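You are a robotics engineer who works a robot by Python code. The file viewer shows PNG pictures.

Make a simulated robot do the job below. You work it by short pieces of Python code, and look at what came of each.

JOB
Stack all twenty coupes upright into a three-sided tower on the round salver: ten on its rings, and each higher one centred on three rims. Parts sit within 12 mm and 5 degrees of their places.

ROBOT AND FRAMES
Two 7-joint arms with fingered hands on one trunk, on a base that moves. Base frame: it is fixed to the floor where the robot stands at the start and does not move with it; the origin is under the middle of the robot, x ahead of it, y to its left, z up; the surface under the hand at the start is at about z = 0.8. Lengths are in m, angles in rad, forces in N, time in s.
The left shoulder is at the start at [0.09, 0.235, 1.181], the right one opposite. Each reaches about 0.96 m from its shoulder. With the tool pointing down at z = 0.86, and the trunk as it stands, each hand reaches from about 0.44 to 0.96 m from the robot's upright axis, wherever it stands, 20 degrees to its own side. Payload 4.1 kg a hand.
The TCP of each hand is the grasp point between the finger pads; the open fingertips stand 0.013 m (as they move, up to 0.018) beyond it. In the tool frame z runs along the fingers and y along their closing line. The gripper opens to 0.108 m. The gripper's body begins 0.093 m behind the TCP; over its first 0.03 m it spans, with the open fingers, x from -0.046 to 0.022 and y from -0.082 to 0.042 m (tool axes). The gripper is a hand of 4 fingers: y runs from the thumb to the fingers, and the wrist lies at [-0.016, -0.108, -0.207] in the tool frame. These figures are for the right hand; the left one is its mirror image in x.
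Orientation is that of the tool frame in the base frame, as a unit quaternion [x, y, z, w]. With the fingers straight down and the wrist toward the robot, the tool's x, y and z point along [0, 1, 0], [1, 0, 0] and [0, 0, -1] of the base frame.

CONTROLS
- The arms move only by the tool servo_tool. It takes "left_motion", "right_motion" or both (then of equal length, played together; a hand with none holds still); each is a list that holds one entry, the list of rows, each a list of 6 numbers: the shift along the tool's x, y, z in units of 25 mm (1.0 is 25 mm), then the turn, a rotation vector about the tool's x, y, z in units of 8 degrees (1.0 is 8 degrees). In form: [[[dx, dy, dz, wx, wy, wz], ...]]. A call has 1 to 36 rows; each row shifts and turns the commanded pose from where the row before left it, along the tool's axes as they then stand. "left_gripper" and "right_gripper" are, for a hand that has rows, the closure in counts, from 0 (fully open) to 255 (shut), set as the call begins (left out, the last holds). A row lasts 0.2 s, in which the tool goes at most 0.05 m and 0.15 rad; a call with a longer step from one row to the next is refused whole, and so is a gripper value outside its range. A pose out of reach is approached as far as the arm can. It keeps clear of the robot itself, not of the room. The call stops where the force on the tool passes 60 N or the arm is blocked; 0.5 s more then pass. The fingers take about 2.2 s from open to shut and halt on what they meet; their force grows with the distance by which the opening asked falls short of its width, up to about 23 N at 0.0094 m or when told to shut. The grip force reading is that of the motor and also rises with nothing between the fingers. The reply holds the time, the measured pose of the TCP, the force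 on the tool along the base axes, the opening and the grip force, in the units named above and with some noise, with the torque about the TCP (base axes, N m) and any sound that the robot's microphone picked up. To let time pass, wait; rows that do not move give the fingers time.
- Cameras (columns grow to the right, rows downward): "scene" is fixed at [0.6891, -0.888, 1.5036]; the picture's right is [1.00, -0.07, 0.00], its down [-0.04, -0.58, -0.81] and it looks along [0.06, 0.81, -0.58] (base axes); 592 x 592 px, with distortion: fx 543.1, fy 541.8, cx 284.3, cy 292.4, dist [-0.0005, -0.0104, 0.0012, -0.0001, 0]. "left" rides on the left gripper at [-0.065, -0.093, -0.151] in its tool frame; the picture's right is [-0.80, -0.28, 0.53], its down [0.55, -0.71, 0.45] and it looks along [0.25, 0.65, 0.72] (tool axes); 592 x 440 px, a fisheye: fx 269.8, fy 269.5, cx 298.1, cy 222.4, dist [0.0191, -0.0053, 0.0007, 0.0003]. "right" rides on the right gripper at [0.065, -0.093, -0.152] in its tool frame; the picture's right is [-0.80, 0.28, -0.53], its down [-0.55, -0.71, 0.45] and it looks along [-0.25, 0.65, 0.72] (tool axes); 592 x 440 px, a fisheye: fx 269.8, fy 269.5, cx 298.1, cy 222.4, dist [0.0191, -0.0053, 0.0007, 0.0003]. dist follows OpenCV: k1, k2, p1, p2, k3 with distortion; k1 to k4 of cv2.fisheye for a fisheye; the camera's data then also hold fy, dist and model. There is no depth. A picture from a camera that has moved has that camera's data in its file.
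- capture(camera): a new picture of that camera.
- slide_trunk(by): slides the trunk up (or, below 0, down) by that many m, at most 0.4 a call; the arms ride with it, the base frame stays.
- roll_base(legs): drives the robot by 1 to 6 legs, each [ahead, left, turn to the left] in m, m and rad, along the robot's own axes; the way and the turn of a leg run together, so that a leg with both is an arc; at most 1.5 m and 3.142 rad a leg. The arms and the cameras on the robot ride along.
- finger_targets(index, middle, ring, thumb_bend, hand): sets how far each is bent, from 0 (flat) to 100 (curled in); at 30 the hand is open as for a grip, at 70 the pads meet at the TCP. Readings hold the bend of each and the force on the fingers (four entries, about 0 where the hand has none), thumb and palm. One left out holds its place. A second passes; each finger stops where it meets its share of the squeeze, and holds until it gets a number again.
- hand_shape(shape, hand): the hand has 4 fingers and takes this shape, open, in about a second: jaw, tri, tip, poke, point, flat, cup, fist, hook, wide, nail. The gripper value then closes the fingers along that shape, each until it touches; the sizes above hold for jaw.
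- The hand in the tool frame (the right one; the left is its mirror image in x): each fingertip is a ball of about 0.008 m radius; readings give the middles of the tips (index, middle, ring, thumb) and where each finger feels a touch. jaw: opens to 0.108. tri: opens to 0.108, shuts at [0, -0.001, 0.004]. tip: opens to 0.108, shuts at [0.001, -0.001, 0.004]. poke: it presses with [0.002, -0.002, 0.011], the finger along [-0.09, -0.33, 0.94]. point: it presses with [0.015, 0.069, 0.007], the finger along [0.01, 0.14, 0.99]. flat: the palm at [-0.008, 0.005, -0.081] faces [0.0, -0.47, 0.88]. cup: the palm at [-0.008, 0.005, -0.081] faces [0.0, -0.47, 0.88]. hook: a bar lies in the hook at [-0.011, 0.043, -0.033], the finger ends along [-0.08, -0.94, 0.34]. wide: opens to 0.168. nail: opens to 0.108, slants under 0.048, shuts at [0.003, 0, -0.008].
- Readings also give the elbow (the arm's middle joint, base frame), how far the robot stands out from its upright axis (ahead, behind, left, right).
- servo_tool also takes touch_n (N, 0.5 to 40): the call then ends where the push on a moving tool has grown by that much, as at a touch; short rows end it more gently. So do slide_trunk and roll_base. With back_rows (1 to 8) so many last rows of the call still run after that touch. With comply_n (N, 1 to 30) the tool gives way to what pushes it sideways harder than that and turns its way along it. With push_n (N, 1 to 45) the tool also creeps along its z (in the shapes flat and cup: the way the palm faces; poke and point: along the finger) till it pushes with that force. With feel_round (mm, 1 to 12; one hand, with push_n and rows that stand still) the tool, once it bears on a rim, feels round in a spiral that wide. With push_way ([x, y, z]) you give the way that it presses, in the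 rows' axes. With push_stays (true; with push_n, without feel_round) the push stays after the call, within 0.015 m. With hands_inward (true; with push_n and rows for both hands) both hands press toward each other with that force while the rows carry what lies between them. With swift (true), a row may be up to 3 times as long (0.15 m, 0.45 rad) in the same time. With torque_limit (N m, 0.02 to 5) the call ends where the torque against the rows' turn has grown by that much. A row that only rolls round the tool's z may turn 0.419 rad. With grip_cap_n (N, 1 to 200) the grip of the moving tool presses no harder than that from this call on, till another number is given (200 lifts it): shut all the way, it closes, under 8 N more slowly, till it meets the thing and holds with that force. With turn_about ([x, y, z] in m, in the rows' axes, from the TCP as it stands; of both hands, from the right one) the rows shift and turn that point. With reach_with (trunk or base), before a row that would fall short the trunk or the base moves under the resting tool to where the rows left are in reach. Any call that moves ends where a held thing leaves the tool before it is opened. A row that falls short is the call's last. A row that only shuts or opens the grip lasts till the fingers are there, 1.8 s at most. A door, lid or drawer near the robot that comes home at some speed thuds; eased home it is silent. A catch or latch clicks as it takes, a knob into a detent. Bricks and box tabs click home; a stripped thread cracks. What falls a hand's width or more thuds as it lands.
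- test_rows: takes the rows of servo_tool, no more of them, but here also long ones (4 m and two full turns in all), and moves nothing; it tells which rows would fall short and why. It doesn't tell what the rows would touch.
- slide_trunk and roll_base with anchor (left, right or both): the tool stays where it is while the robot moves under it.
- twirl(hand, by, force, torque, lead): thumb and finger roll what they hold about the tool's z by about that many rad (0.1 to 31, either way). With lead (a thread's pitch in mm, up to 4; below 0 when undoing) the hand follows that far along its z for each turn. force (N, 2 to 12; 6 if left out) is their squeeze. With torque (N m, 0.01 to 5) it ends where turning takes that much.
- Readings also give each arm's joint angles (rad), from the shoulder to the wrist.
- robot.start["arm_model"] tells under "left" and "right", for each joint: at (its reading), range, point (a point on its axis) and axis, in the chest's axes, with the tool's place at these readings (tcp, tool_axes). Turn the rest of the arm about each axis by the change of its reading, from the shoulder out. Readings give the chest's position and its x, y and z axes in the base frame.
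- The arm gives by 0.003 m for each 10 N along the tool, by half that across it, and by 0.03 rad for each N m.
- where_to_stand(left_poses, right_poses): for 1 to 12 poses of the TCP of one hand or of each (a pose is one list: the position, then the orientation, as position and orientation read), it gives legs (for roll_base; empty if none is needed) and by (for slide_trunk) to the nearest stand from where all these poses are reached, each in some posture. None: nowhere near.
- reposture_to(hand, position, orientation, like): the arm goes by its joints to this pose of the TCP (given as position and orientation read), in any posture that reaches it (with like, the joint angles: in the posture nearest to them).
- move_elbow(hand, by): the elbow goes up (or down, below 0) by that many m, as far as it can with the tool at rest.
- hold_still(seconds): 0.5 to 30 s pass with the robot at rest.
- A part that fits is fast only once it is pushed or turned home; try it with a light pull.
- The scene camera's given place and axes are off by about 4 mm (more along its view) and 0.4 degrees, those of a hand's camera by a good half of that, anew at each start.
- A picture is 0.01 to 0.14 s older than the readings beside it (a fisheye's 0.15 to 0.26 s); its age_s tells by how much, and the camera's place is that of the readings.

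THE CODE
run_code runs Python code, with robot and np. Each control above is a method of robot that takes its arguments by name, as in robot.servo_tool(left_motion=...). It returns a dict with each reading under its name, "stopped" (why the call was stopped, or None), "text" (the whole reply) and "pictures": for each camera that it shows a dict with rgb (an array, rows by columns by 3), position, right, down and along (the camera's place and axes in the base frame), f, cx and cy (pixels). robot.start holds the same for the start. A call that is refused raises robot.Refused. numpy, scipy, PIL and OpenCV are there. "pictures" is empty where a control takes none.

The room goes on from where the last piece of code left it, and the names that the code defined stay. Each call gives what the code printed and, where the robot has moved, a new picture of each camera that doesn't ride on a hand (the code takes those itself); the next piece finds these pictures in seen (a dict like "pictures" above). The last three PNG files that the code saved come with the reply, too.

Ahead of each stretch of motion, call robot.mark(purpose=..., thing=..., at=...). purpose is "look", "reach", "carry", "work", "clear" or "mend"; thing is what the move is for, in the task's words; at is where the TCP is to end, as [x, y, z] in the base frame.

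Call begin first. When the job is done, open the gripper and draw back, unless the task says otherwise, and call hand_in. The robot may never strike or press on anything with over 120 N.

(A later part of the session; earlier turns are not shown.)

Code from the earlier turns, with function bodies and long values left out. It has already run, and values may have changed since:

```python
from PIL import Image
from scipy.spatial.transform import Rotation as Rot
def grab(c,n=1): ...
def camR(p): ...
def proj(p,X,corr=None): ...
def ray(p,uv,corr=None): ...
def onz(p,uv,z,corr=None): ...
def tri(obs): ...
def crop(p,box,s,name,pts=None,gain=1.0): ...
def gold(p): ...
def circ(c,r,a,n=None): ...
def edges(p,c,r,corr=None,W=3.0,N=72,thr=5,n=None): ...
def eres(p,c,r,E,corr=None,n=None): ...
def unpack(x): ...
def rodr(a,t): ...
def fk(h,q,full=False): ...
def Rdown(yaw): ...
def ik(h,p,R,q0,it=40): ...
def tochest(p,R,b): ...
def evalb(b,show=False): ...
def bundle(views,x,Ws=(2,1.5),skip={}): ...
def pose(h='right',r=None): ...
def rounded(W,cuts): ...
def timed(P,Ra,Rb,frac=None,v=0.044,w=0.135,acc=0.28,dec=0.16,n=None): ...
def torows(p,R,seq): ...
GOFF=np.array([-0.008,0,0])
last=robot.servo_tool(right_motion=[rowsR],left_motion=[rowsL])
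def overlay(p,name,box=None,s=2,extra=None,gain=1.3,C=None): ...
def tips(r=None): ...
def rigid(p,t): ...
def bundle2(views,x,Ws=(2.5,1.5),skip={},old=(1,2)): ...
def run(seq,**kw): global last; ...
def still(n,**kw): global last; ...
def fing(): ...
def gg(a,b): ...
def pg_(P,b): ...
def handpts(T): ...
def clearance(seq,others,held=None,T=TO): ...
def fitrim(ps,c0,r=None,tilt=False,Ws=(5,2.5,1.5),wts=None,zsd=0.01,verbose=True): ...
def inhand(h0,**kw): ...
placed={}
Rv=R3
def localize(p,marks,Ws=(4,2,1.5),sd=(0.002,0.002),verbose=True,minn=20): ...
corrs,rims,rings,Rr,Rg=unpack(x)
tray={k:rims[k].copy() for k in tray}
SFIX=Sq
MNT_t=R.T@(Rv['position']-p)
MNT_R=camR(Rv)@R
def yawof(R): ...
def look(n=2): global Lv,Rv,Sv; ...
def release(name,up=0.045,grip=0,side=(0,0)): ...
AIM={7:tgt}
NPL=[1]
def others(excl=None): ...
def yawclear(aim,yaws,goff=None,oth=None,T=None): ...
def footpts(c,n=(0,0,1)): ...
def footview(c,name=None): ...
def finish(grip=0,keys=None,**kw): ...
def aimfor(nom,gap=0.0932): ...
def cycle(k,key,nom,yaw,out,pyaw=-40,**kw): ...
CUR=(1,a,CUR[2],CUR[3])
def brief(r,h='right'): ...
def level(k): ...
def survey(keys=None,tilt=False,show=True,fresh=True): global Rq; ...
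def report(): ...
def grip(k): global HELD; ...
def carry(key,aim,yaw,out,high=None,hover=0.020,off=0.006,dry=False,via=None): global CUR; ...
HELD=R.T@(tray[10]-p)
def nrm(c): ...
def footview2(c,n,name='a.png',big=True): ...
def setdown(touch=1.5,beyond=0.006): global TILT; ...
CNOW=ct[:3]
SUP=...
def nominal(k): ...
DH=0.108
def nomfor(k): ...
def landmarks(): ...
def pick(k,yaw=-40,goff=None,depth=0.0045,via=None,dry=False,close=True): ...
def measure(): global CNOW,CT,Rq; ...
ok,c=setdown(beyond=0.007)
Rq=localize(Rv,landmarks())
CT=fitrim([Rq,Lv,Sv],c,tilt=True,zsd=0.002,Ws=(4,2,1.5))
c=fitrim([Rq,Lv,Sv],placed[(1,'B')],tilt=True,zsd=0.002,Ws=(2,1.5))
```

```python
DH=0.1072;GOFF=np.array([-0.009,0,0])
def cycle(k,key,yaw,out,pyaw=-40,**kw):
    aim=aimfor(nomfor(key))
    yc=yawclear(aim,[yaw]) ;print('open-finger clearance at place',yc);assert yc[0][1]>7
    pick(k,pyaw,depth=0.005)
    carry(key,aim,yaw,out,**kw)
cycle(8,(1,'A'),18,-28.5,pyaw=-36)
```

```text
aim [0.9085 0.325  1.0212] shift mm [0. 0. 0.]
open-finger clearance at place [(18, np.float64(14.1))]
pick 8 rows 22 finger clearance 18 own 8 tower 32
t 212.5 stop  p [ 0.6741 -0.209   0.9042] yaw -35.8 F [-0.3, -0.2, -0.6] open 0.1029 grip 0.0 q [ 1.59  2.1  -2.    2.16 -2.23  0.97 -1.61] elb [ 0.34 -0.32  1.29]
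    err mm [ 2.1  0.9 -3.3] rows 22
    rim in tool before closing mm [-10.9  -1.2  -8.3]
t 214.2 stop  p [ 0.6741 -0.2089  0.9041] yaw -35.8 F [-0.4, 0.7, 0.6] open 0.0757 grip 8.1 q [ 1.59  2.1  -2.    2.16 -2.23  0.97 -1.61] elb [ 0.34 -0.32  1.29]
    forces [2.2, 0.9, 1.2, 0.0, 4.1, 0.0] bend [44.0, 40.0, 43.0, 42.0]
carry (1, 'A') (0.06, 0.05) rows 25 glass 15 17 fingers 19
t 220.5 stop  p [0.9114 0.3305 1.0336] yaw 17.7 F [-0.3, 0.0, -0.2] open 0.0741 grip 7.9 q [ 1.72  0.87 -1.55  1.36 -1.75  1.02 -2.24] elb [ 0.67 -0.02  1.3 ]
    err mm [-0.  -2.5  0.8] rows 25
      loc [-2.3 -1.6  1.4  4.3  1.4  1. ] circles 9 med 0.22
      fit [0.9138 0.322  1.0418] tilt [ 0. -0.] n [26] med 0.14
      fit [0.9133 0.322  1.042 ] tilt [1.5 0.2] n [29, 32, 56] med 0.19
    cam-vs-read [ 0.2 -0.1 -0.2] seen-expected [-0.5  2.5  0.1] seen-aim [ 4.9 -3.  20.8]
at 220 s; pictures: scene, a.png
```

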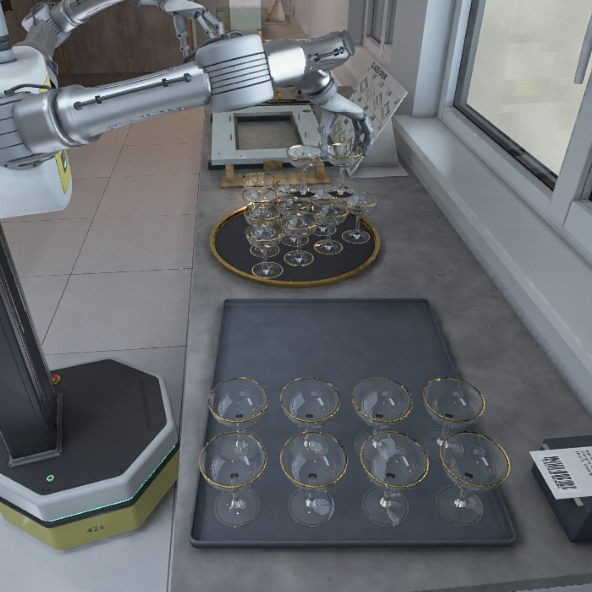

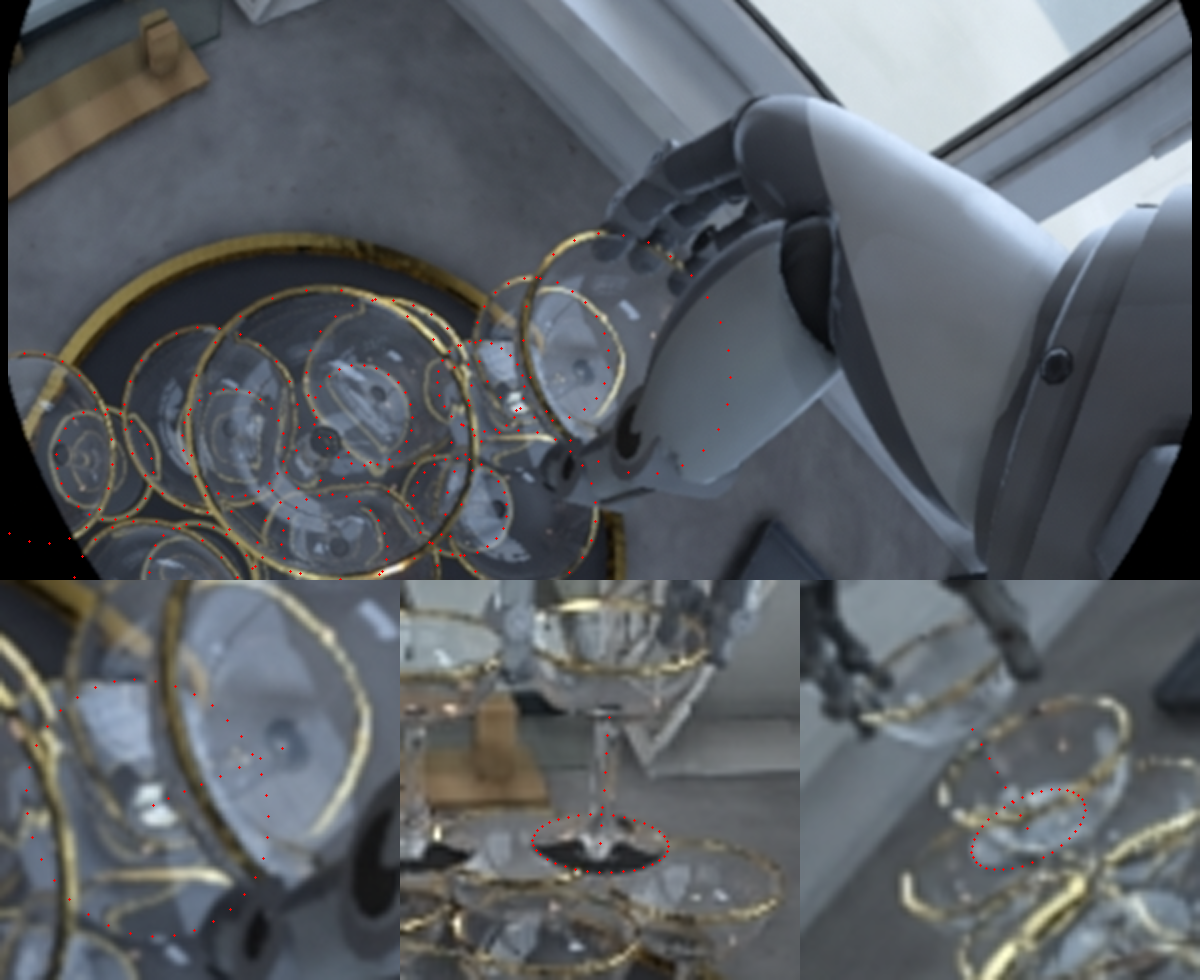

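```python
def finish(grip=0,**kw):
    ok,c=setdown(beyond=0.007)
    if not ok: print('NOT RELEASED');return False
    key=CUR[0]
    release(f'coupe {NPL[0]} in the tower',grip=grip,**kw)
    placed[key]=np.r_[c[:2],CUR[1][2]]
    before={k:v.copy() for k,v in placed.items()}
    survey()
    c=fitrim([Rq,Lv,Sv],placed[key],tilt=True,zsd=0.002,Ws=(2,1.5))
    good=np.linalg.norm(placed[key]-AIM[key])<0.005 and np.degrees(np.hypot(*c[3:]))<2.5 and max(np.linalg.norm(placed[k]-before[k]) for k in placed if k!=key)<0.0025
    if not good: print('CHECK')
    return good
TILT=np.array([0.7,0.1])
if finish(): cycle(15,(1,'C'),-36,-118.5,pyaw=-41)
```

```text
t 222.7 stop stopped in row 8 (right hand): the force on the tool changed p [0.9064 0.3354 1.0127] yaw 18.2 F [0.0, 0.6, -0.5] open 0.074 grip 8.2 q [ 1.7   0.86 -1.57  1.4  -1.81  1.   -2.18] elb [ 0.67 -0.01  1.29]
    err mm [-0.2  1.9  6.3] rows 11
    vs expected contact mm [-0.2  1.9 -0.1]
t 229.3 stop  p [0.906  0.3358 1.0587] yaw 18.2 F [0.3, -0.4, -0.1] open 0.1036 grip 0.0 q [ 1.75  0.88 -1.53  1.37 -1.74  1.05 -2.25] elb [ 0.67 -0.02  1.31]
    err mm [-0.4  0.4  1. ] rows 7
    loc [-3.  -1.1  2.2  2.9  1.5  1.5] largest change of the earlier ones mm 1.2
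    new (1, 'A') [0.9081 0.3264 1.0212] off aim [-0.4  1.3  0. ]
      fit [0.9081 0.3263 1.0212] tilt [-0.2  0. ] n [45, 64, 61] med 0.23
aim [0.8278 0.275  1.0214] shift mm [0. 0. 0.]
open-finger clearance at place [(-36, np.float64(18.9))]
pick 15 rows 24 finger clearance 13 own 8 tower 29
t 235.2 stop  p [ 0.9833 -0.3396  0.9096] yaw -41.1 F [-0.4, -0.9, -0.1] open 0.1036 grip 0.0 q [ 1.18  1.38 -1.61  0.68 -1.48  0.77 -2.51] elb [ 0.57 -0.23  1.21]
    err mm [ 0.8 -1.8  2.1] rows 24
    rim in tool before closing mm [-8.1 -1.8 -2.9]
t 236.9 stop  p [ 0.9839 -0.3391  0.9079] yaw -41.1 F [0.0, 0.6, 0.2] open 0.0799 grip 8.2 q [ 1.18  1.38 -1.61  0.68 -1.48  0.77 -2.5 ] elb [ 0.57 -0.23  1.21]
    forces [2.5, 1.3, 1.2, 0.0, 5.0, 0.1] bend [43.0, 40.0, 42.0, 39.0]
carry (1, 'C') (0.06, 0.05) rows 25 glass 15 17 fingers 15
t 243.1 stop  p [0.8266 0.2754 1.0332] yaw -36.0 F [-0.1, 0.2, -0.7] open 0.0757 grip 8.3 q [ 1.81  0.82 -1.6   1.59 -1.82  1.64 -1.17] elb [0.66 0.01 1.32]
    err mm [-5.1 -0.4 -3.6] rows 25
      loc [-0.9 -0.7  1.2  3.9 -0.6  1.8] circles 11 med 0.24
      fit [0.82   0.2693 1.0358] tilt [ 0. -0.] n [26] med 0.09
      fit [0.82   0.2693 1.0355] tilt [-0.3 -0.9] n [28, 58, 43] med 0.28
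    cam-vs-read [-0.2  0.6 -1.9] seen-expected [ 0.4 -0.6 -0.3] seen-aim [-7.7 -5.7 14.1]
at 243 s; pictures: scene, a.png
```

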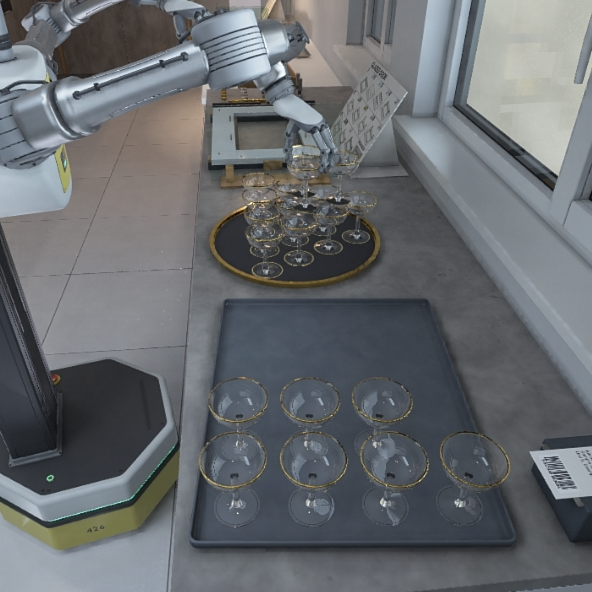

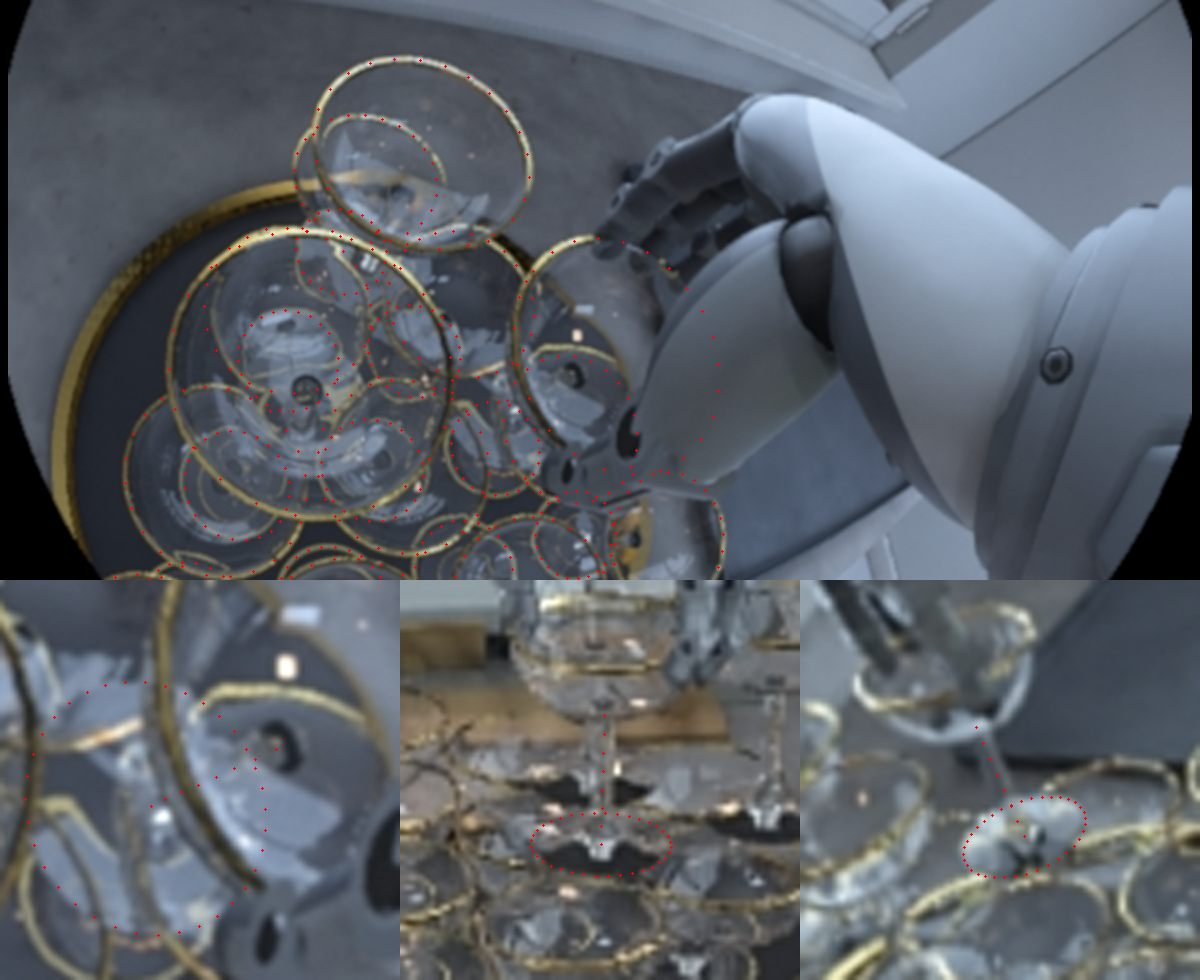

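```python
if finish(): cycle(14,(1,'D'),-92,181.5,pyaw=-40,hover=0.023)
```

```text
t 245.6 stop stopped in row 10 (right hand): the force on the tool change p [0.8376 0.2831 1.0173] yaw -36.0 F [-0.3, 0.9, -0.8] open 0.0757 grip 7.7 q [ 1.79  0.79 -1.61  1.54 -1.83  1.62 -1.18] elb [0.67 0.02 1.31]
    err mm [3.3 2.  4.7] rows 11
    vs expected contact mm [ 3.3  2.  -1.7]
t 248.8 stop  p [0.837  0.2829 1.0621] yaw -36.0 F [-0.2, 0.3, 0.1] open 0.1069 grip 0.2 q [ 1.85  0.82 -1.58  1.52 -1.8   1.67 -1.23] elb [0.66 0.01 1.34]
    err mm [-0.6 -0.2 -0.2] rows 7
    loc [-0.7 -0.4  1.3  3.9 -0.3  1.7] largest change of the earlier ones mm 0.7
    new (1, 'C') [0.829  0.2754 1.0215] off aim [1.2 0.4 0.2]
      fit [0.8289 0.2754 1.0215] tilt [-0.2 -0.1] n [48, 62, 60] med 0.21
aim [0.7442 0.3216 1.0216] shift mm [0. 0. 0.]
open-finger clearance at place [(-92, np.float64(15.7))]
pick 14 rows 22 finger clearance 14 own 8 tower 30
t 254.4 stop  p [ 0.8781 -0.3318  0.9066] yaw -39.8 F [0.0, 0.0, -0.4] open 0.1069 grip 0.0 q [ 1.29  1.69 -1.79  1.24 -1.69  0.7  -2.17] elb [ 0.49 -0.28  1.27]
    err mm [ 1.6 -1.6 -0.9] rows 22
    rim in tool before closing mm [-8.8 -2.3 -5.9]
t 256.1 stop  p [ 0.878  -0.3318  0.9065] yaw -39.8 F [-0.6, 0.4, -0.2] open 0.0864 grip 7.4 q [ 1.29  1.69 -1.79  1.24 -1.69  0.7  -2.17] elb [ 0.49 -0.28  1.27]
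t 257.0 stop  p [ 0.8782 -0.3318  0.9062] yaw -39.8 F [0.3, -0.1, 0.1] open 0.0827 grip 7.9 q [ 1.29  1.69 -1.79  1.24 -1.69  0.7  -2.17] elb [ 0.49 -0.28  1.27]
    forces [0.0, 5.7, 1.1, 0.1, 6.6, 0.0] bend [37.0, 39.0, 40.0, 43.0]
carry (1, 'D') (0.06, 0.05) rows 26 glass 17 17 fingers 16
t 263.5 stop  p [0.7457 0.3196 1.036 ] yaw -91.6 F [0.2, -0.3, -0.2] open 0.0814 grip 7.6 q [ 2.04  0.52 -2.    1.33 -1.1   1.76 -0.36] elb [0.64 0.13 1.37]
    err mm [-1.3  0.8 -2.3] rows 26
      loc [ 0.8  0.6  3.   2.1 -1.   1.7] circles 13 med 0.23
      fit [0.734  0.316  1.0361] tilt [-0. -0.] n [35] med 0.37
      fit [0.7358 0.3197 1.0413] tilt [-2.4 -1.2] n [33, 45, 25] med 0.13
    cam-vs-read [ 0.2  0.9 -0.8] seen-expected [-1.3 -3.4 -0.2] seen-aim [-8.5 -1.9 19.7]
at 263 s; pictures: scene, a.png
```

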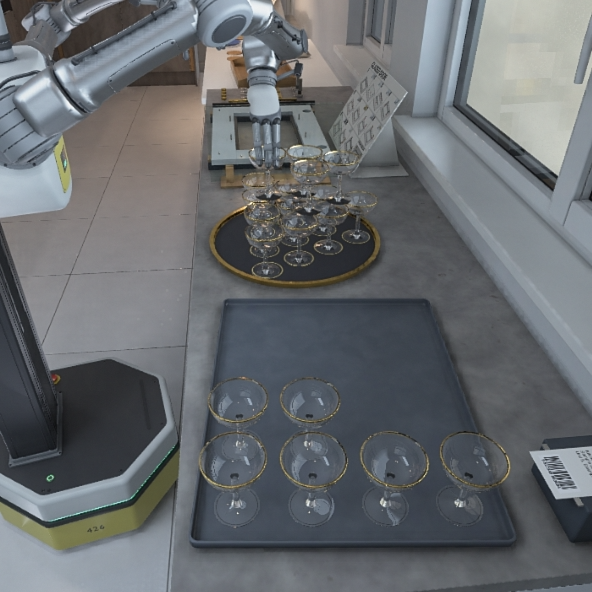

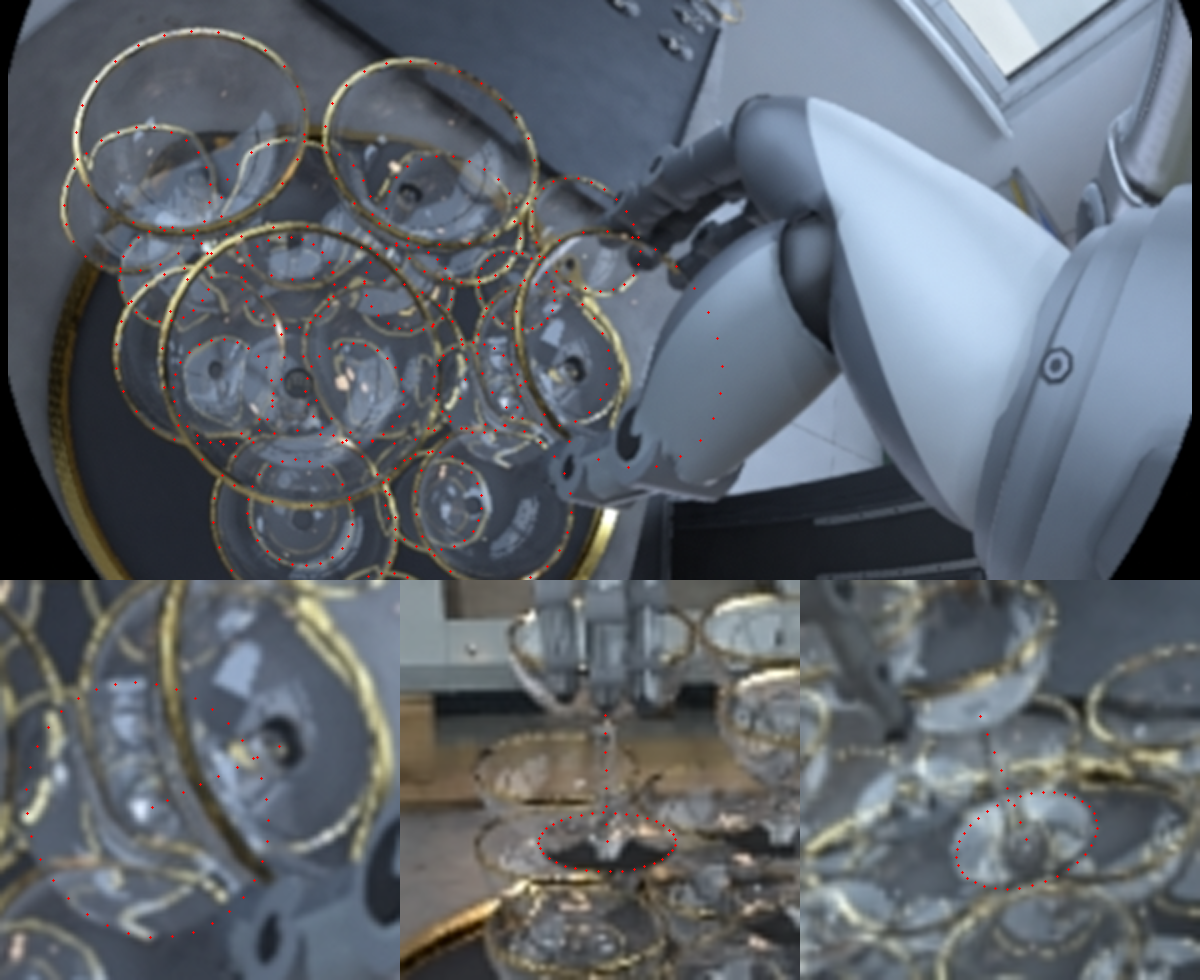

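```python
if finish(): cycle(13,(1,'E'),38,121.5,pyaw=-40,hover=0.022)
```

```text
t 266.1 stop stopped in row 10 (right hand): the force on the tool change p [0.7539 0.3226 1.0148] yaw -92.5 F [0.7, -0.6, 0.3] open 0.0809 grip 7.2 q [ 2.    0.5  -2.01  1.3  -1.11  1.74 -0.36] elb [0.65 0.14 1.36]
    err mm [-0.2  1.1  4.9] rows 11
    vs expected contact mm [-0.2  1.1 -1.5]
t 268.8 stop  p [0.7548 0.3231 1.0592] yaw -92.5 F [-0.6, 0.1, -0.6] open 0.1082 grip 0.1 q [ 2.06  0.53 -1.98  1.28 -1.09  1.81 -0.4 ] elb [0.64 0.13 1.38]
    err mm [ 0.9  0.5 -0.6] rows 7
    loc [ 1.2  0.5  2.9  1.5 -0.2  1.5] largest change of the earlier ones mm 0.8
    new (1, 'D') [0.7437 0.3221 1.0211] off aim [-0.5  0.5 -0.5]
      fit [0.7438 0.3222 1.0213] tilt [-0.3 -0.3] n [39, 59, 48] med 0.19
aim [0.7438 0.4146 1.0215] shift mm [0.  0.1 0. ]
open-finger clearance at place [(38, np.float64(14.6))]
pick 13 rows 23 finger clearance 14 own 8 tower 28
t 274.4 stop  p [ 0.773  -0.3239  0.9083] yaw -40.2 F [-0.2, 0.1, -0.4] open 0.1082 grip 0.1 q [ 1.78  1.95 -2.26  1.61 -1.95  0.74 -1.95] elb [ 0.4  -0.31  1.29]
    err mm [ 2.2 -1.   0.8] rows 23
    rim in tool before closing mm [-9.6 -2.3 -4.3]
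t 276.5 stop  p [ 0.773  -0.3241  0.9082] yaw -40.2 F [0.4, 0.1, 0.2] open 0.0873 grip 7.8 q [ 1.78  1.95 -2.26  1.61 -1.95  0.74 -1.95] elb [ 0.4  -0.31  1.29]
t 277.4 stop  p [ 0.7729 -0.3241  0.9079] yaw -40.2 F [1.0, 0.4, -0.2] open 0.0848 grip 7.3 q [ 1.78  1.95 -2.26  1.61 -1.95  0.74 -1.95] elb [ 0.4  -0.31  1.29]
    forces [0.1, 5.4, 0.6, 0.0, 5.8, 0.0] bend [36.0, 40.0, 41.0, 41.0]
Traceback (most recent call last):
  File "code45", line 2, in <module>
    if finish(): cycle(13,(1,'E'),38,121.5,pyaw=-40,hover=0.022)
                 ~~~~~^^^^^^^^^^^^^^^^^^^^^^^^^^^^^^^^^^^^^^^^^^
  File "code42", line 6, in cycle
    pick(k,pyaw,depth=0.005)
    ~~~~^^^^^^^^^^^^^^^^^^^^
  File "code39", line 22, in pick
    if close: grip(k)
              ~~~~^^^
  File "code35", line 11, in grip
    assert 0.070<last['right_opening']<0.092 and firm()
           ^^^^^^^^^^^^^^^^^^^^^^^^^^^^^^^^^^^^^^^^^^^^
AssertionError
at 277 s; pictures: scene
```

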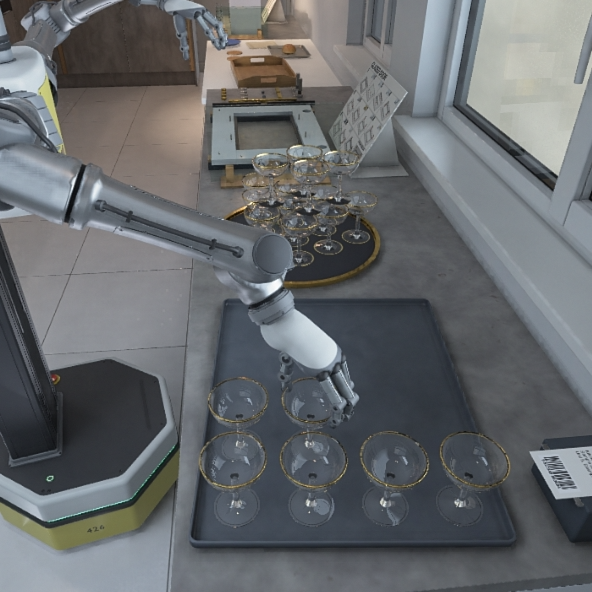

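```python
fing()
def grip(k):
    global HELD
    p,R=pose();e=R.T@(tray[k]-p);print('    rim in tool before closing mm',np.round(e*1000,1))
    assert abs(e[1])<0.005 and -0.0105<e[2]<-0.001,e
    def firm():
        f=last['right_finger forces'];return f[4]>2 and sum(v>0.4 for v in f[:3])>=2
    still(3,right_gripper=255,grip_cap_n=8)
    if not firm(): still(2)
    print('    forces',last['right_finger forces'],'bend',last['right_bend'])
    assert 0.070<last['right_opening']<0.092 and firm()
    p,R=pose();HELD=R.T@(tray[k]-p);del tray[k];NPL[0]+=1
p,R=pose();HELD=R.T@(tray[13]-p);del tray[13];NPL[0]+=1
carry((1,'E'),aimfor(nomfor((1,'E'))),38,121.5,hover=0.022,high=(0.155,0.025),via=[np.array([0.765,0.12,1.17])]);fing()
```

```text
right_bend [36.0, 40.0, 41.0, 41.0]
    right_finger forces [0.1, 5.4, 0.6, 0.0, 5.8, 0.0]
    right_fingertips [[0.0093, 0.0523, 0.0052], [-0.0096, 0.0473, 0.0045], [-0.0276, 0.0482, 0.0007], [-0.0047, -0.0462, 0.0035]]
    right_touch [None, [-0.009, 0.0435, 0.0033], [-0.0253, 0.0406, -0.002], [-0.0056, -0.0405, -0.0038]]
aim [0.7438 0.4146 1.0215] shift mm [0.  0.1 0. ]
carry (1, 'E') (0.155, 0.025) rows 31 glass 14 17 fingers 16
t 285.0 stop  p [0.7343 0.4297 1.0354] yaw 38.4 F [-0.5, 0.0, -1.1] open 0.0848 grip 7.8 q [ 1.91  0.77 -1.65  1.74 -1.75  0.93 -2.06] elb [0.66 0.03 1.35]
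    err mm [-2.4  1.1 -3.4] rows 31
      loc [-1.5 -2.2  3.5  5.5 -0.   2.6] circles 7 med 0.24
      fit [0.7392 0.4248 1.0382] tilt [0. 0.] n [28] med 0.12
      fit [0.7384 0.4246 1.0396] tilt [0.6 1.7] n [28, 37, 46] med 0.22
    cam-vs-read [-1.2 -0.5 -0.1] seen-expected [ 1.4  4.2 -0.4] seen-aim [-5.4  9.9 18.1]
    right_bend [37.0, 41.0, 41.0, 41.0]
    right_finger forces [0.0, 5.3, 0.9, 0.1, 6.0, 0.0]
    right_fingertips [[0.009, 0.0515, 0.0057], [-0.0084, 0.0473, 0.0033], [-0.026, 0.0476, 0.0002], [-0.0043, -0.0468, 0.0031]]
    right_touch [None, [-0.0083, 0.0422, 0.0034], [-0.0259, 0.041, -0.0024], [-0.0064, -0.043, -0.0044]]
at 285 s; pictures: scene, a.png
```

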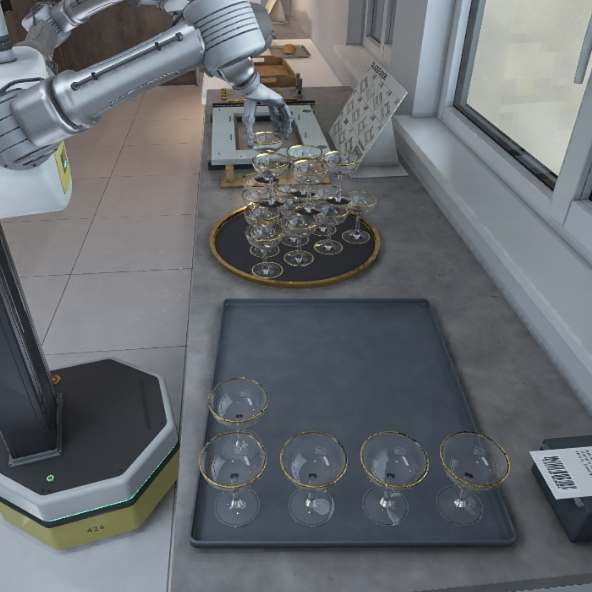

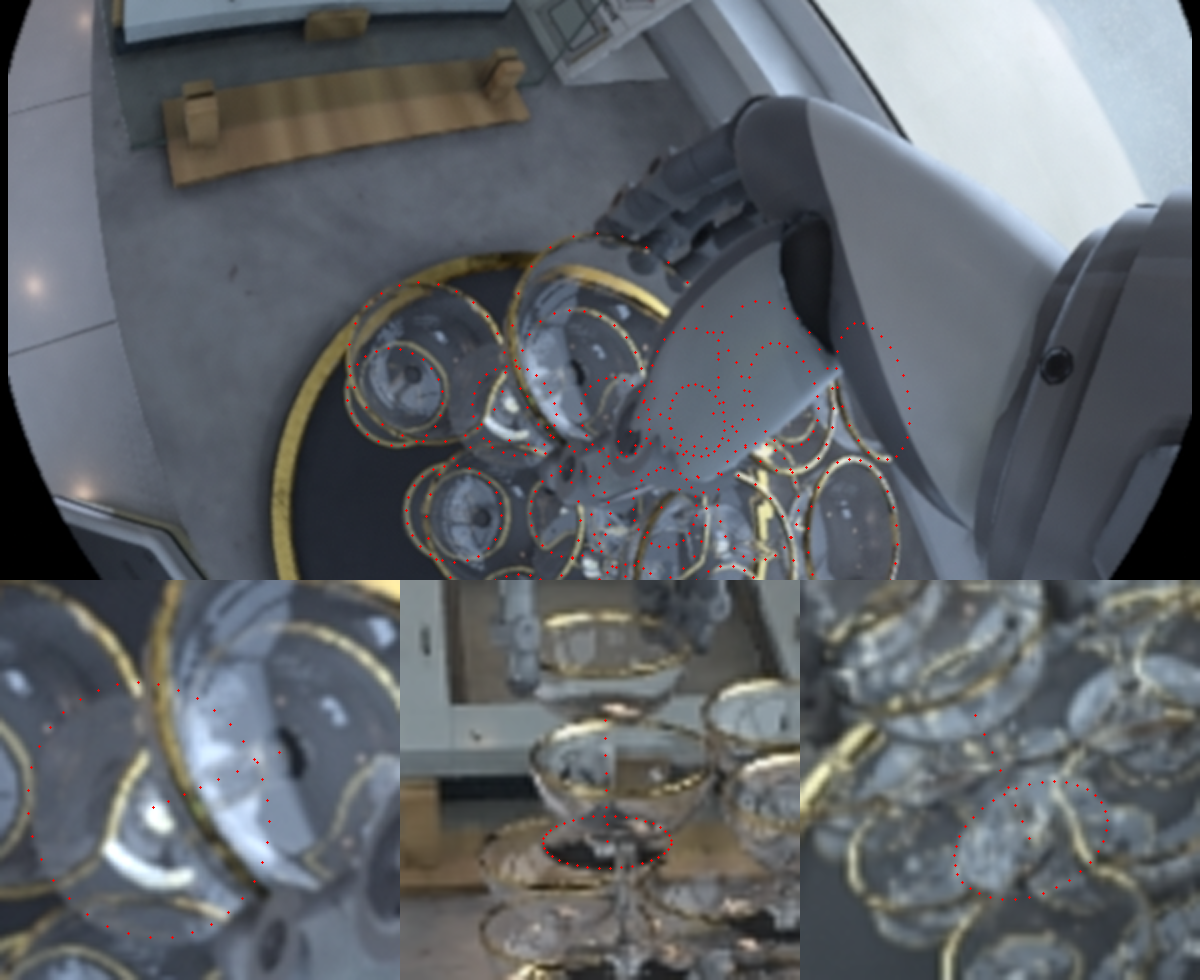

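```python
TILT=np.array([0.2,1.3])
if finish(): cycle(12,(1,'F'),-36,-118.5,pyaw=-38,hover=0.022)
```

```text
t 287.5 stop stopped in row 10 (right hand): the force on the tool change p [0.7379 0.4186 1.0161] yaw 37.8 F [0.0, 0.4, -0.4] open 0.0847 grip 7.8 q [ 1.87  0.8  -1.66  1.78 -1.82  0.9  -2.  ] elb [0.66 0.02 1.34]
    err mm [-1.9 -1.3  5. ] rows 11
    vs expected contact mm [-1.9 -1.3 -1.4]
t 290.4 stop  p [0.7372 0.4195 1.0619] yaw 37.8 F [0.0, -0.3, -0.2] open 0.105 grip 0.1 q [ 1.93  0.82 -1.62  1.74 -1.7   0.96 -2.1 ] elb [0.65 0.02 1.36]
    err mm [-0.7  0.9  0.8] rows 7
    loc [-0.6 -0.6  1.6  1.   0.4 -0.5] largest change of the earlier ones mm 1.8
    new (1, 'E') [0.7422 0.4133 1.0212] off aim [-1.6 -1.3 -0.3]
      fit [0.7421 0.4133 1.0214] tilt [-0.3  0.7] n [37, 49, 60] med 0.16
aim [0.7471 0.2256 1.0215] shift mm [0. 0. 0.]
open-finger clearance at place [(-36, np.float64(17.7))]
pick 12 rows 25 finger clearance 16 own 8 tower 30
t 296.3 stop  p [ 0.668  -0.3154  0.9039] yaw -37.7 F [0.6, -0.2, 0.8] open 0.105 grip 0.1 q [ 1.72  2.25 -2.15  1.9  -2.08  0.81 -2.  ] elb [ 0.28 -0.32  1.27]
    err mm [ 3.1  0.2 -3.6] rows 25
    rim in tool before closing mm [-11.   -2.5  -8.6]
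t 298.4 stop  p [ 0.668  -0.3156  0.9039] yaw -37.7 F [-0.2, 0.4, 0.6] open 0.0795 grip 7.9 q [ 1.72  2.25 -2.15  1.9  -2.08  0.81 -2.  ] elb [ 0.28 -0.32  1.27]
    forces [1.7, 0.5, 0.7, 0.1, 2.9, 0.0] bend [44.0, 39.0, 42.0, 40.0]
carry (1, 'F') (0.06, 0.05) rows 23 glass 16 17 fingers 19
t 304.3 stop  p [0.7533 0.2283 1.0333] yaw -36.2 F [-0.9, 0.0, -1.0] open 0.0754 grip 8.5 q [ 1.82  0.96 -1.58  1.9  -1.79  1.72 -1.  ] elb [ 0.65 -0.04  1.33]
    err mm [ 0.6  0.8 -1.5] rows 23
      loc [-0.7 -0.5  2.4  2.8  1.   0.2] circles 13 med 0.43
      fit [0.7473 0.2187 1.0412] tilt [ 0. -0.] n [24] med 0.09
      fit [0.7471 0.2191 1.0414] tilt [ 0.2 -0.8] n [26, 57, 34] med 0.17
    cam-vs-read [ 0.1 -0.6 -0.8] seen-expected [ 2.3 -1.5  0.2] seen-aim [ 0.1 -6.5 19.9]
at 304 s; pictures: scene, a.png
```

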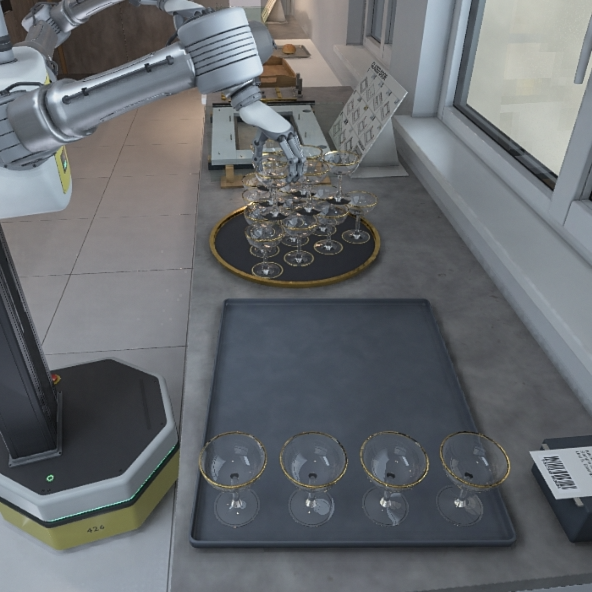

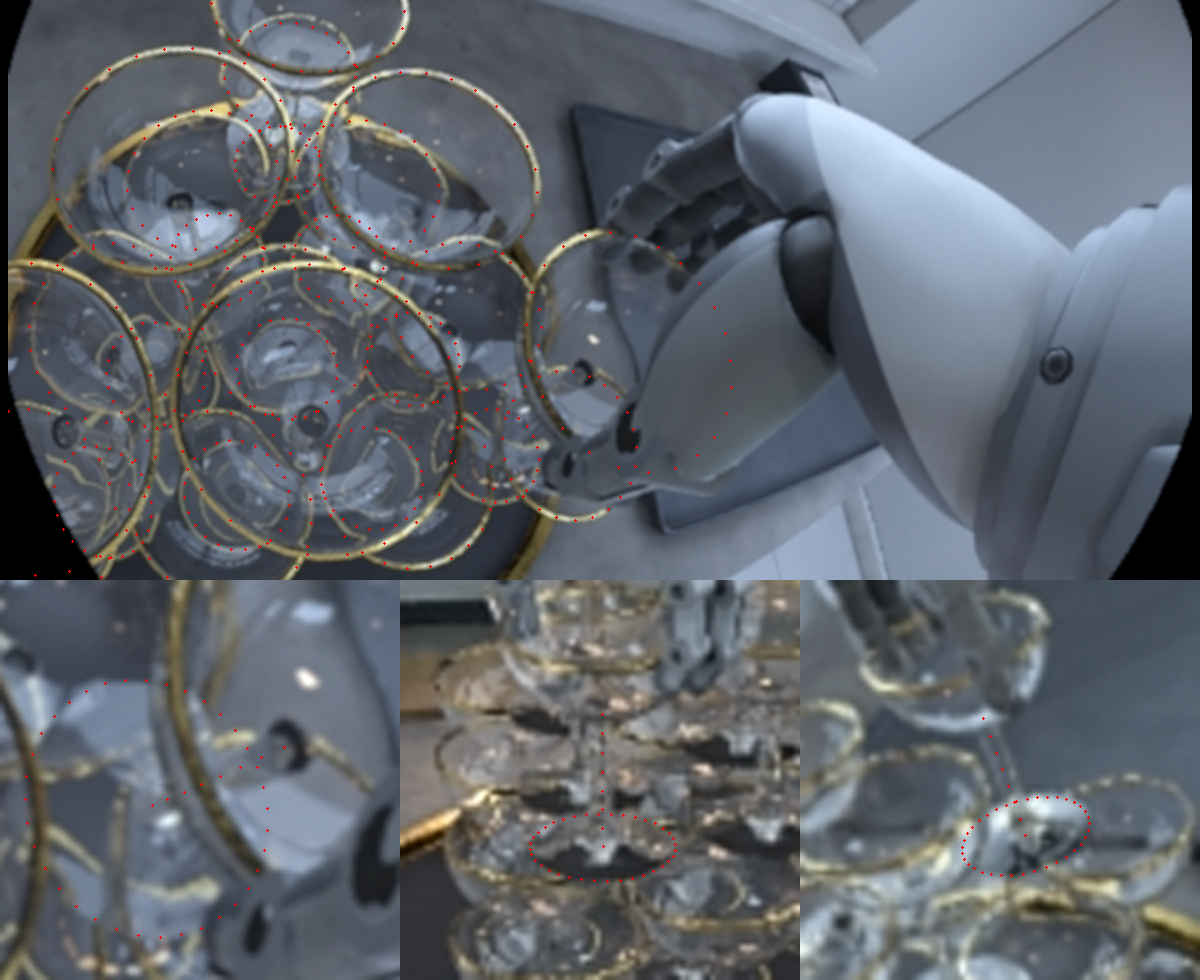

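```python
ok=finish();report()
overlay(Rq,'a.png',(0,60,440,440),2,C=[c for k,c in placed.items() if level(k)==1])
p,R=pose()
for k,yw in ((19,-55),(19,-65),(19,-75),(18,-58),(17,-55),(16,-55)):
    Rn=Rdown(yw);pg=tray[k]-Rn@GOFF-[0,0,0.0045]
    seq=timed(rounded([p,p+[0,-0.1,0.02],[pg[0],pg[1],1.0],pg],[(0.08,0.08),(0.09,0.055)]),R,Rn,dec=0.11)
    print(k,yw,yawclear(tray[k],[yw],oth=others(k)),robot.test_rows(right_motion=[torows(p,R,seq)])['text'].split('\n')[0][:330])
    pc,Rc=tochest(pg,Rn,(0.160,0.2574,0.246,1.169));q,e,P=ik('right',pc,Rc,[1.18,1.38,-1.61,0.68,-1.48,0.77,-2.3]);print('   ',np.round(q,2),round(e,4))
```

```text
t 306.6 stop stopped in row 9 (right hand): the force on the tool changed p [0.7526 0.2347 1.0121] yaw -36.3 F [0.5, 0.3, -1.0] open 0.0754 grip 8.5 q [ 1.79  0.93 -1.58  1.9  -1.82  1.7  -0.97] elb [ 0.66 -0.03  1.32]
    err mm [-0.6 -0.2  5.1] rows 11
    vs expected contact mm [-0.6 -0.2 -1.3]
t 309.4 stop  p [0.7528 0.2347 1.0601] yaw -36.4 F [0.4, 0.5, -0.1] open 0.108 grip 0.1 q [ 1.85  0.96 -1.55  1.88 -1.75  1.74 -1.03] elb [ 0.65 -0.04  1.35]
    err mm [0.2 0.  3. ] rows 7
    loc [-2.5 -0.8  1.5  2.6  0.8  1.7] largest change of the earlier ones mm 1.9
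    new (1, 'F') [0.7448 0.2267 1.0217] off aim [-2.2  1.1  0.2]
      fit [0.7448 0.2268 1.0218] tilt [-0.5 -0.5] n [46, 57, 43] med 0.19
7 [0.8828 0.3716 0.9142] off place mm [2.9 1.8] nearest [90.9 94.4 94.9]
9 [0.9614 0.3258 0.9139] off place mm [ 0.8 -0.1] nearest [ 90.9  93.4 163.3]
8 [0.882  0.2767 0.914 ] off place mm [-0.2 -1.3] nearest [93.4 94.9 95.8]
5 [0.7981 0.3242 0.9144] off place mm [-3.3  2.3] nearest [91.8 93.3 94.4]
4 [0.7996 0.416  0.9141] off place mm [0.2 2.2] nearest [91.8 94.4 94.5]
1 [0.7154 0.3672 0.9146] off place mm [-5.5  1.4] nearest [92.8 93.3 93.4]
0 [0.716  0.46   0.9143] off place mm [-2.7  2.3] nearest [ 92.8  94.5 158.7]
2 [0.7183 0.2738 0.9144] off place mm [-4.6 -0.3] nearest [93.4 94.4 94.7]
6 [0.8022 0.2239 0.9143] off place mm [-1.5 -6.2] nearest [92.5 95.8 97.6]
3 [0.7211 0.1792 0.9141] off place mm [-3.9 -3. ] nearest [ 92.5  94.7 164.1]
(1, 'B') [0.8267 0.3716 1.0213] off place mm [-0.1  1. ] nearest [92.8 94.8 96.1]
(1, 'A') [0.9076 0.3263 1.0211] off place mm [-1.1  1.6] nearest [ 92.8  94.  164.3]
(1, 'C') [0.8286 0.2755 1.0216] off place mm [1.1 0.6] nearest [94.  96.1 96.9]
(1, 'D') [0.7434 0.3223 1.0214] off place mm [-0.6  0.6] nearest [91.4 95.7 96.8]
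(1, 'E') [0.7417 0.4137 1.0215] off place mm [-1.9 -0.7] nearest [ 91.4  94.8 163.2]
(1, 'F') [0.7448 0.2267 1.0217] off place mm [-2.4  1. ] nearest [ 95.7  96.9 166.4]
19 -55 [(-55, np.float64(32.1))] right hand would fall short: row 20, 21 (row 20: joint 4 at its end (1 is at the shoulder); short by 0.016 m and 0.0 rad; the last pose is in reach with the trunk moved by -0.05 m; with reach_with the robot looks for a place from which the rows are in reach)
    [ 1.11  1.14 -2.55  0.05 -0.19  0.85 -2.81] 0.0386
19 -65 [(-65, np.float64(42.7))] right hand would fall short: row 20, 21 (row 20: joint 4 at its end (1 is at the shoulder); short by 0.027 m and 0.017 rad; no clear posture reaches the last pose from here; it does with the base 0.1 m ahead and 0.0 to the left; it does with the tool turned by [-0.175, -0.489, 0.0] rad about the base axes; with reach_with the ro
    [ 1.08  1.08 -2.01  0.05 -0.85  1.   -2.65] 0.1183
19 -75 [(-75, np.float64(51.8))] right hand would fall short: row 19, 20, 21 (row 19: joint 4 at its end (1 is at the shoulder); short by 0.015 m and 0.017 rad; no clear posture reaches the last pose from here; it does with the base 0.071 m ahead and -0.071 to the left; it does with the tool turned by [-0.262, -0.454, 0.0] rad about the base axes; with reach_wi
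    [ 1.08  0.95 -1.82  0.05 -1.1   1.1  -2.59] 0.246
18 -58 [(-58, np.float64(14.9))] every row is in reach
    [ 1.03  1.62 -1.51  0.89 -1.63  0.83 -2.18] 0.0
17 -55 [(-55, np.float64(11.5))] every row is in reach
    [ 0.93  1.91 -1.54  1.33 -1.72  0.71 -2.  ] 0.0
16 -55 [(-55, np.float64(11.7))] every row is in reach
    [ 0.82  2.13 -1.58  1.64 -1.84  0.59 -1.82] 0.0
at 309 s; pictures: scene, a.png
```

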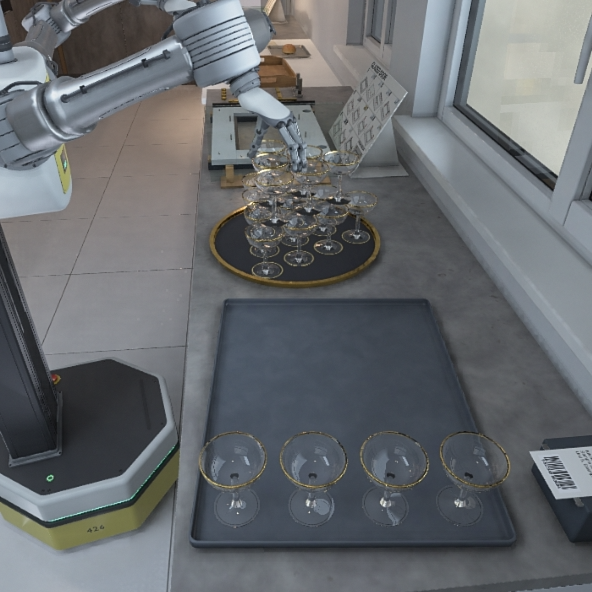

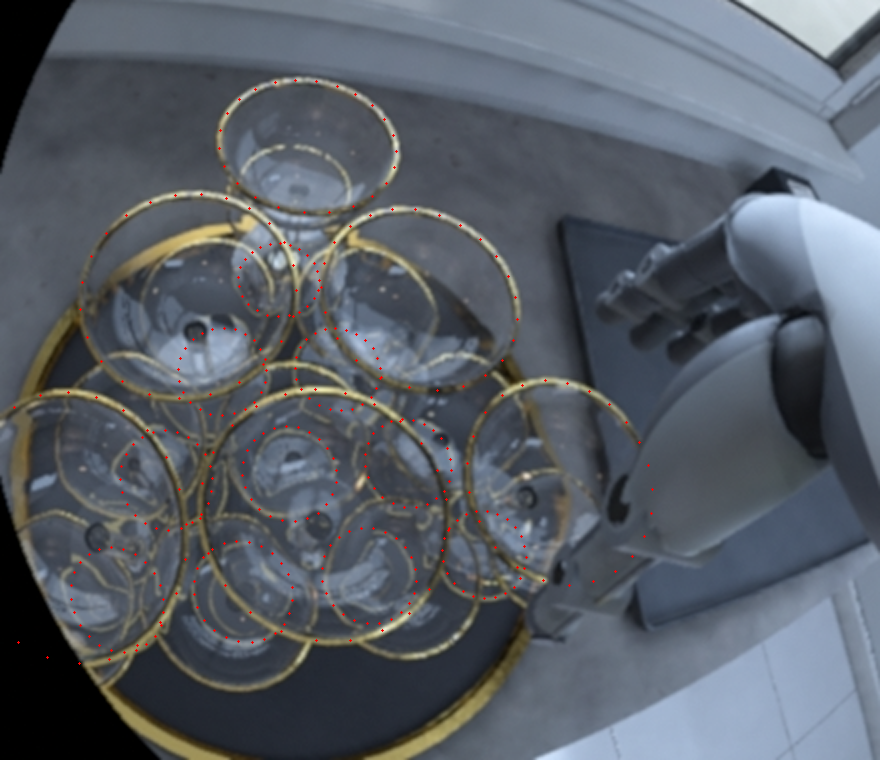

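```python
placed[7]=np.array([0.8806,0.3724,0.9142]);placed[9]=np.array([0.9620,0.3262,0.9139])
tests=[(rims[19],-45,.907),(rims[19],-45,1.0),(rims[18],-50,.907),(rims[16],-50,.907),([0.771,0.369],-10,1.125),([0.854,0.324],18,1.125),([0.772,0.275],-36,1.125),([0.799,0.323],-10,1.235),([0.799,0.323],-10,1.30)]
for b in ((0.165,0.16,0.246,1.17),(0.17,0.13,0.246,1.17)):
    print(b);evalb(b,True)
```

```text
(0.165, 0.16, 0.246, 1.17)
[ 0.97 -0.45] -45 0.907 0.0 [ 1.06  1.41 -1.35  0.72 -1.68  0.85 -2.41]
[ 0.97 -0.45] -45 1.0 0.0 [ 1.21  1.48 -1.34  0.75 -1.71  1.01 -2.47]
[ 0.86 -0.44] -50 0.907 0.0 [ 1.    1.7  -1.39  1.26 -1.85  0.88 -1.97]
[ 0.65 -0.43] -50 0.907 0.0 [ 0.85  2.17 -1.5   1.94 -2.08  0.73 -1.56]
[0.77 0.37] -10 1.125 0.0 [ 2.05  0.51 -1.59  1.33 -1.66  1.51 -1.51]
[0.85 0.32] 18 1.125 0.0 [ 1.82  0.71 -1.38  1.31 -1.76  1.27 -2.16]
[0.77 0.28] -36 1.125 0.0 [ 2.14  0.61 -1.79  1.44 -1.48  1.61 -1.15]
[0.8  0.32] -10 1.235 0.0 [ 2.16  0.64 -1.58  1.23 -1.56  1.57 -1.74]
[0.8  0.32] -10 1.3 0.0 [ 2.24  0.62 -1.59  1.08 -1.5   1.62 -1.87]
(0.17, 0.13, 0.246, 1.17)
[ 0.97 -0.45] -45 0.907 0.0 [ 1.09  1.44 -1.38  0.86 -1.76  0.88 -2.26]
[ 0.97 -0.45] -45 1.0 0.0 [ 1.23  1.51 -1.35  0.88 -1.76  1.04 -2.34]
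[ 0.86 -0.44] -50 0.907 0.0 [ 1.02  1.71 -1.39  1.36 -1.92  0.94 -1.87]
[ 0.65 -0.43] -50 0.907 0.0 [ 0.87  2.16 -1.48  2.03 -2.13  0.82 -1.48]
[0.77 0.37] -10 1.125 0.0 [ 2.06  0.43 -1.58  1.24 -1.65  1.52 -1.52]
[0.85 0.32] 18 1.125 0.0 [ 1.84  0.64 -1.39  1.25 -1.76  1.28 -2.15]
[0.77 0.28] -36 1.125 0.0 [ 2.15  0.54 -1.79  1.36 -1.46  1.62 -1.15]
[0.8  0.32] -10 1.235 0.0 [ 2.17  0.56 -1.58  1.15 -1.55  1.57 -1.74]
[0.8  0.32] -10 1.3 0.0 [ 2.25  0.54 -1.58  0.99 -1.5   1.63 -1.88]
at 309 s; pictures: none, as the robot has not moved
```

```python
robot.mark(purpose='reach',thing='coupe 17 on the tray',at=[float(v) for v in tray[19]-Rdown(-47)@GOFF-[0,0,0.005]])
last=robot.roll_base(legs=[[-0.022,-0.116,0.0]]);brief(last);print(last['robot x, y, heading'],last['left_position'])
Sv=grab('scene',4);Sv['corr']=SFIX['corr'];Lv=grab('left',4);Lv['corr']=corrs[1];Rv=grab('right',4);Rv['corr']=corrs[2];Rv['near']=True
top2=[(c,Rr) for k,c in placed.items() if level(k)==1]
outer=[(placed[k],Rr) for k in (0,3,9,6,8,2,1)]
Lq=localize(Lv,top2+outer+[(rings[k],Rg) for k in (0,1,2,3,4)],Ws=(3,2,1.5))
Rq=localize(Rv,top2+outer+[(c,Rr) for c in tray.values()])
def camshift(q,p):
    o0,_=ray(p,[(300,220)]);pp,R=pose()
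    d=q['corr']-p['corr'];Rc=camR(p)
    Y=Rot.from_rotvec(p['corr'][3:]).apply((pp-p['position'])@Rc.T-p['corr'][:3])
    X=(Rot.from_rotvec(q['corr'][3:]).inv().apply(Y)+q['corr'][:3])@Rc+p['position']
    return X-pp
print('tcp shift mm',camshift(Rq,Rv)*1000)
overlay(Rq,'a.png',C=list(placed.values())+list(tray.values()));overlay(Lq,'b.png',(280,40,592,340),3,C=list(placed.values()));
```

```text
t 311.1 stop  p [0.7588 0.1154 1.058 ] yaw -36.3 F [-0.2, 0.1, 0.6] open 0.108 grip 0.0 q [ 1.85  0.97 -1.55  1.88 -1.76  1.74 -1.03] elb [ 0.65 -0.16  1.34]
[0.1689, 0.1387, 0.247] [0.5861, 0.6005, 1.1821]
      loc [-2.6  2.4  1.9 -0.1 -1.8  5.8] circles 18 med 0.24
      loc [-5.2 -1.6 -1.1  0.6 -2.5  3.7] circles 9 med 0.25
tcp shift mm [ 2.0946  4.433  -0.9711]
at 311 s; pictures: scene, a.png, b.png
```

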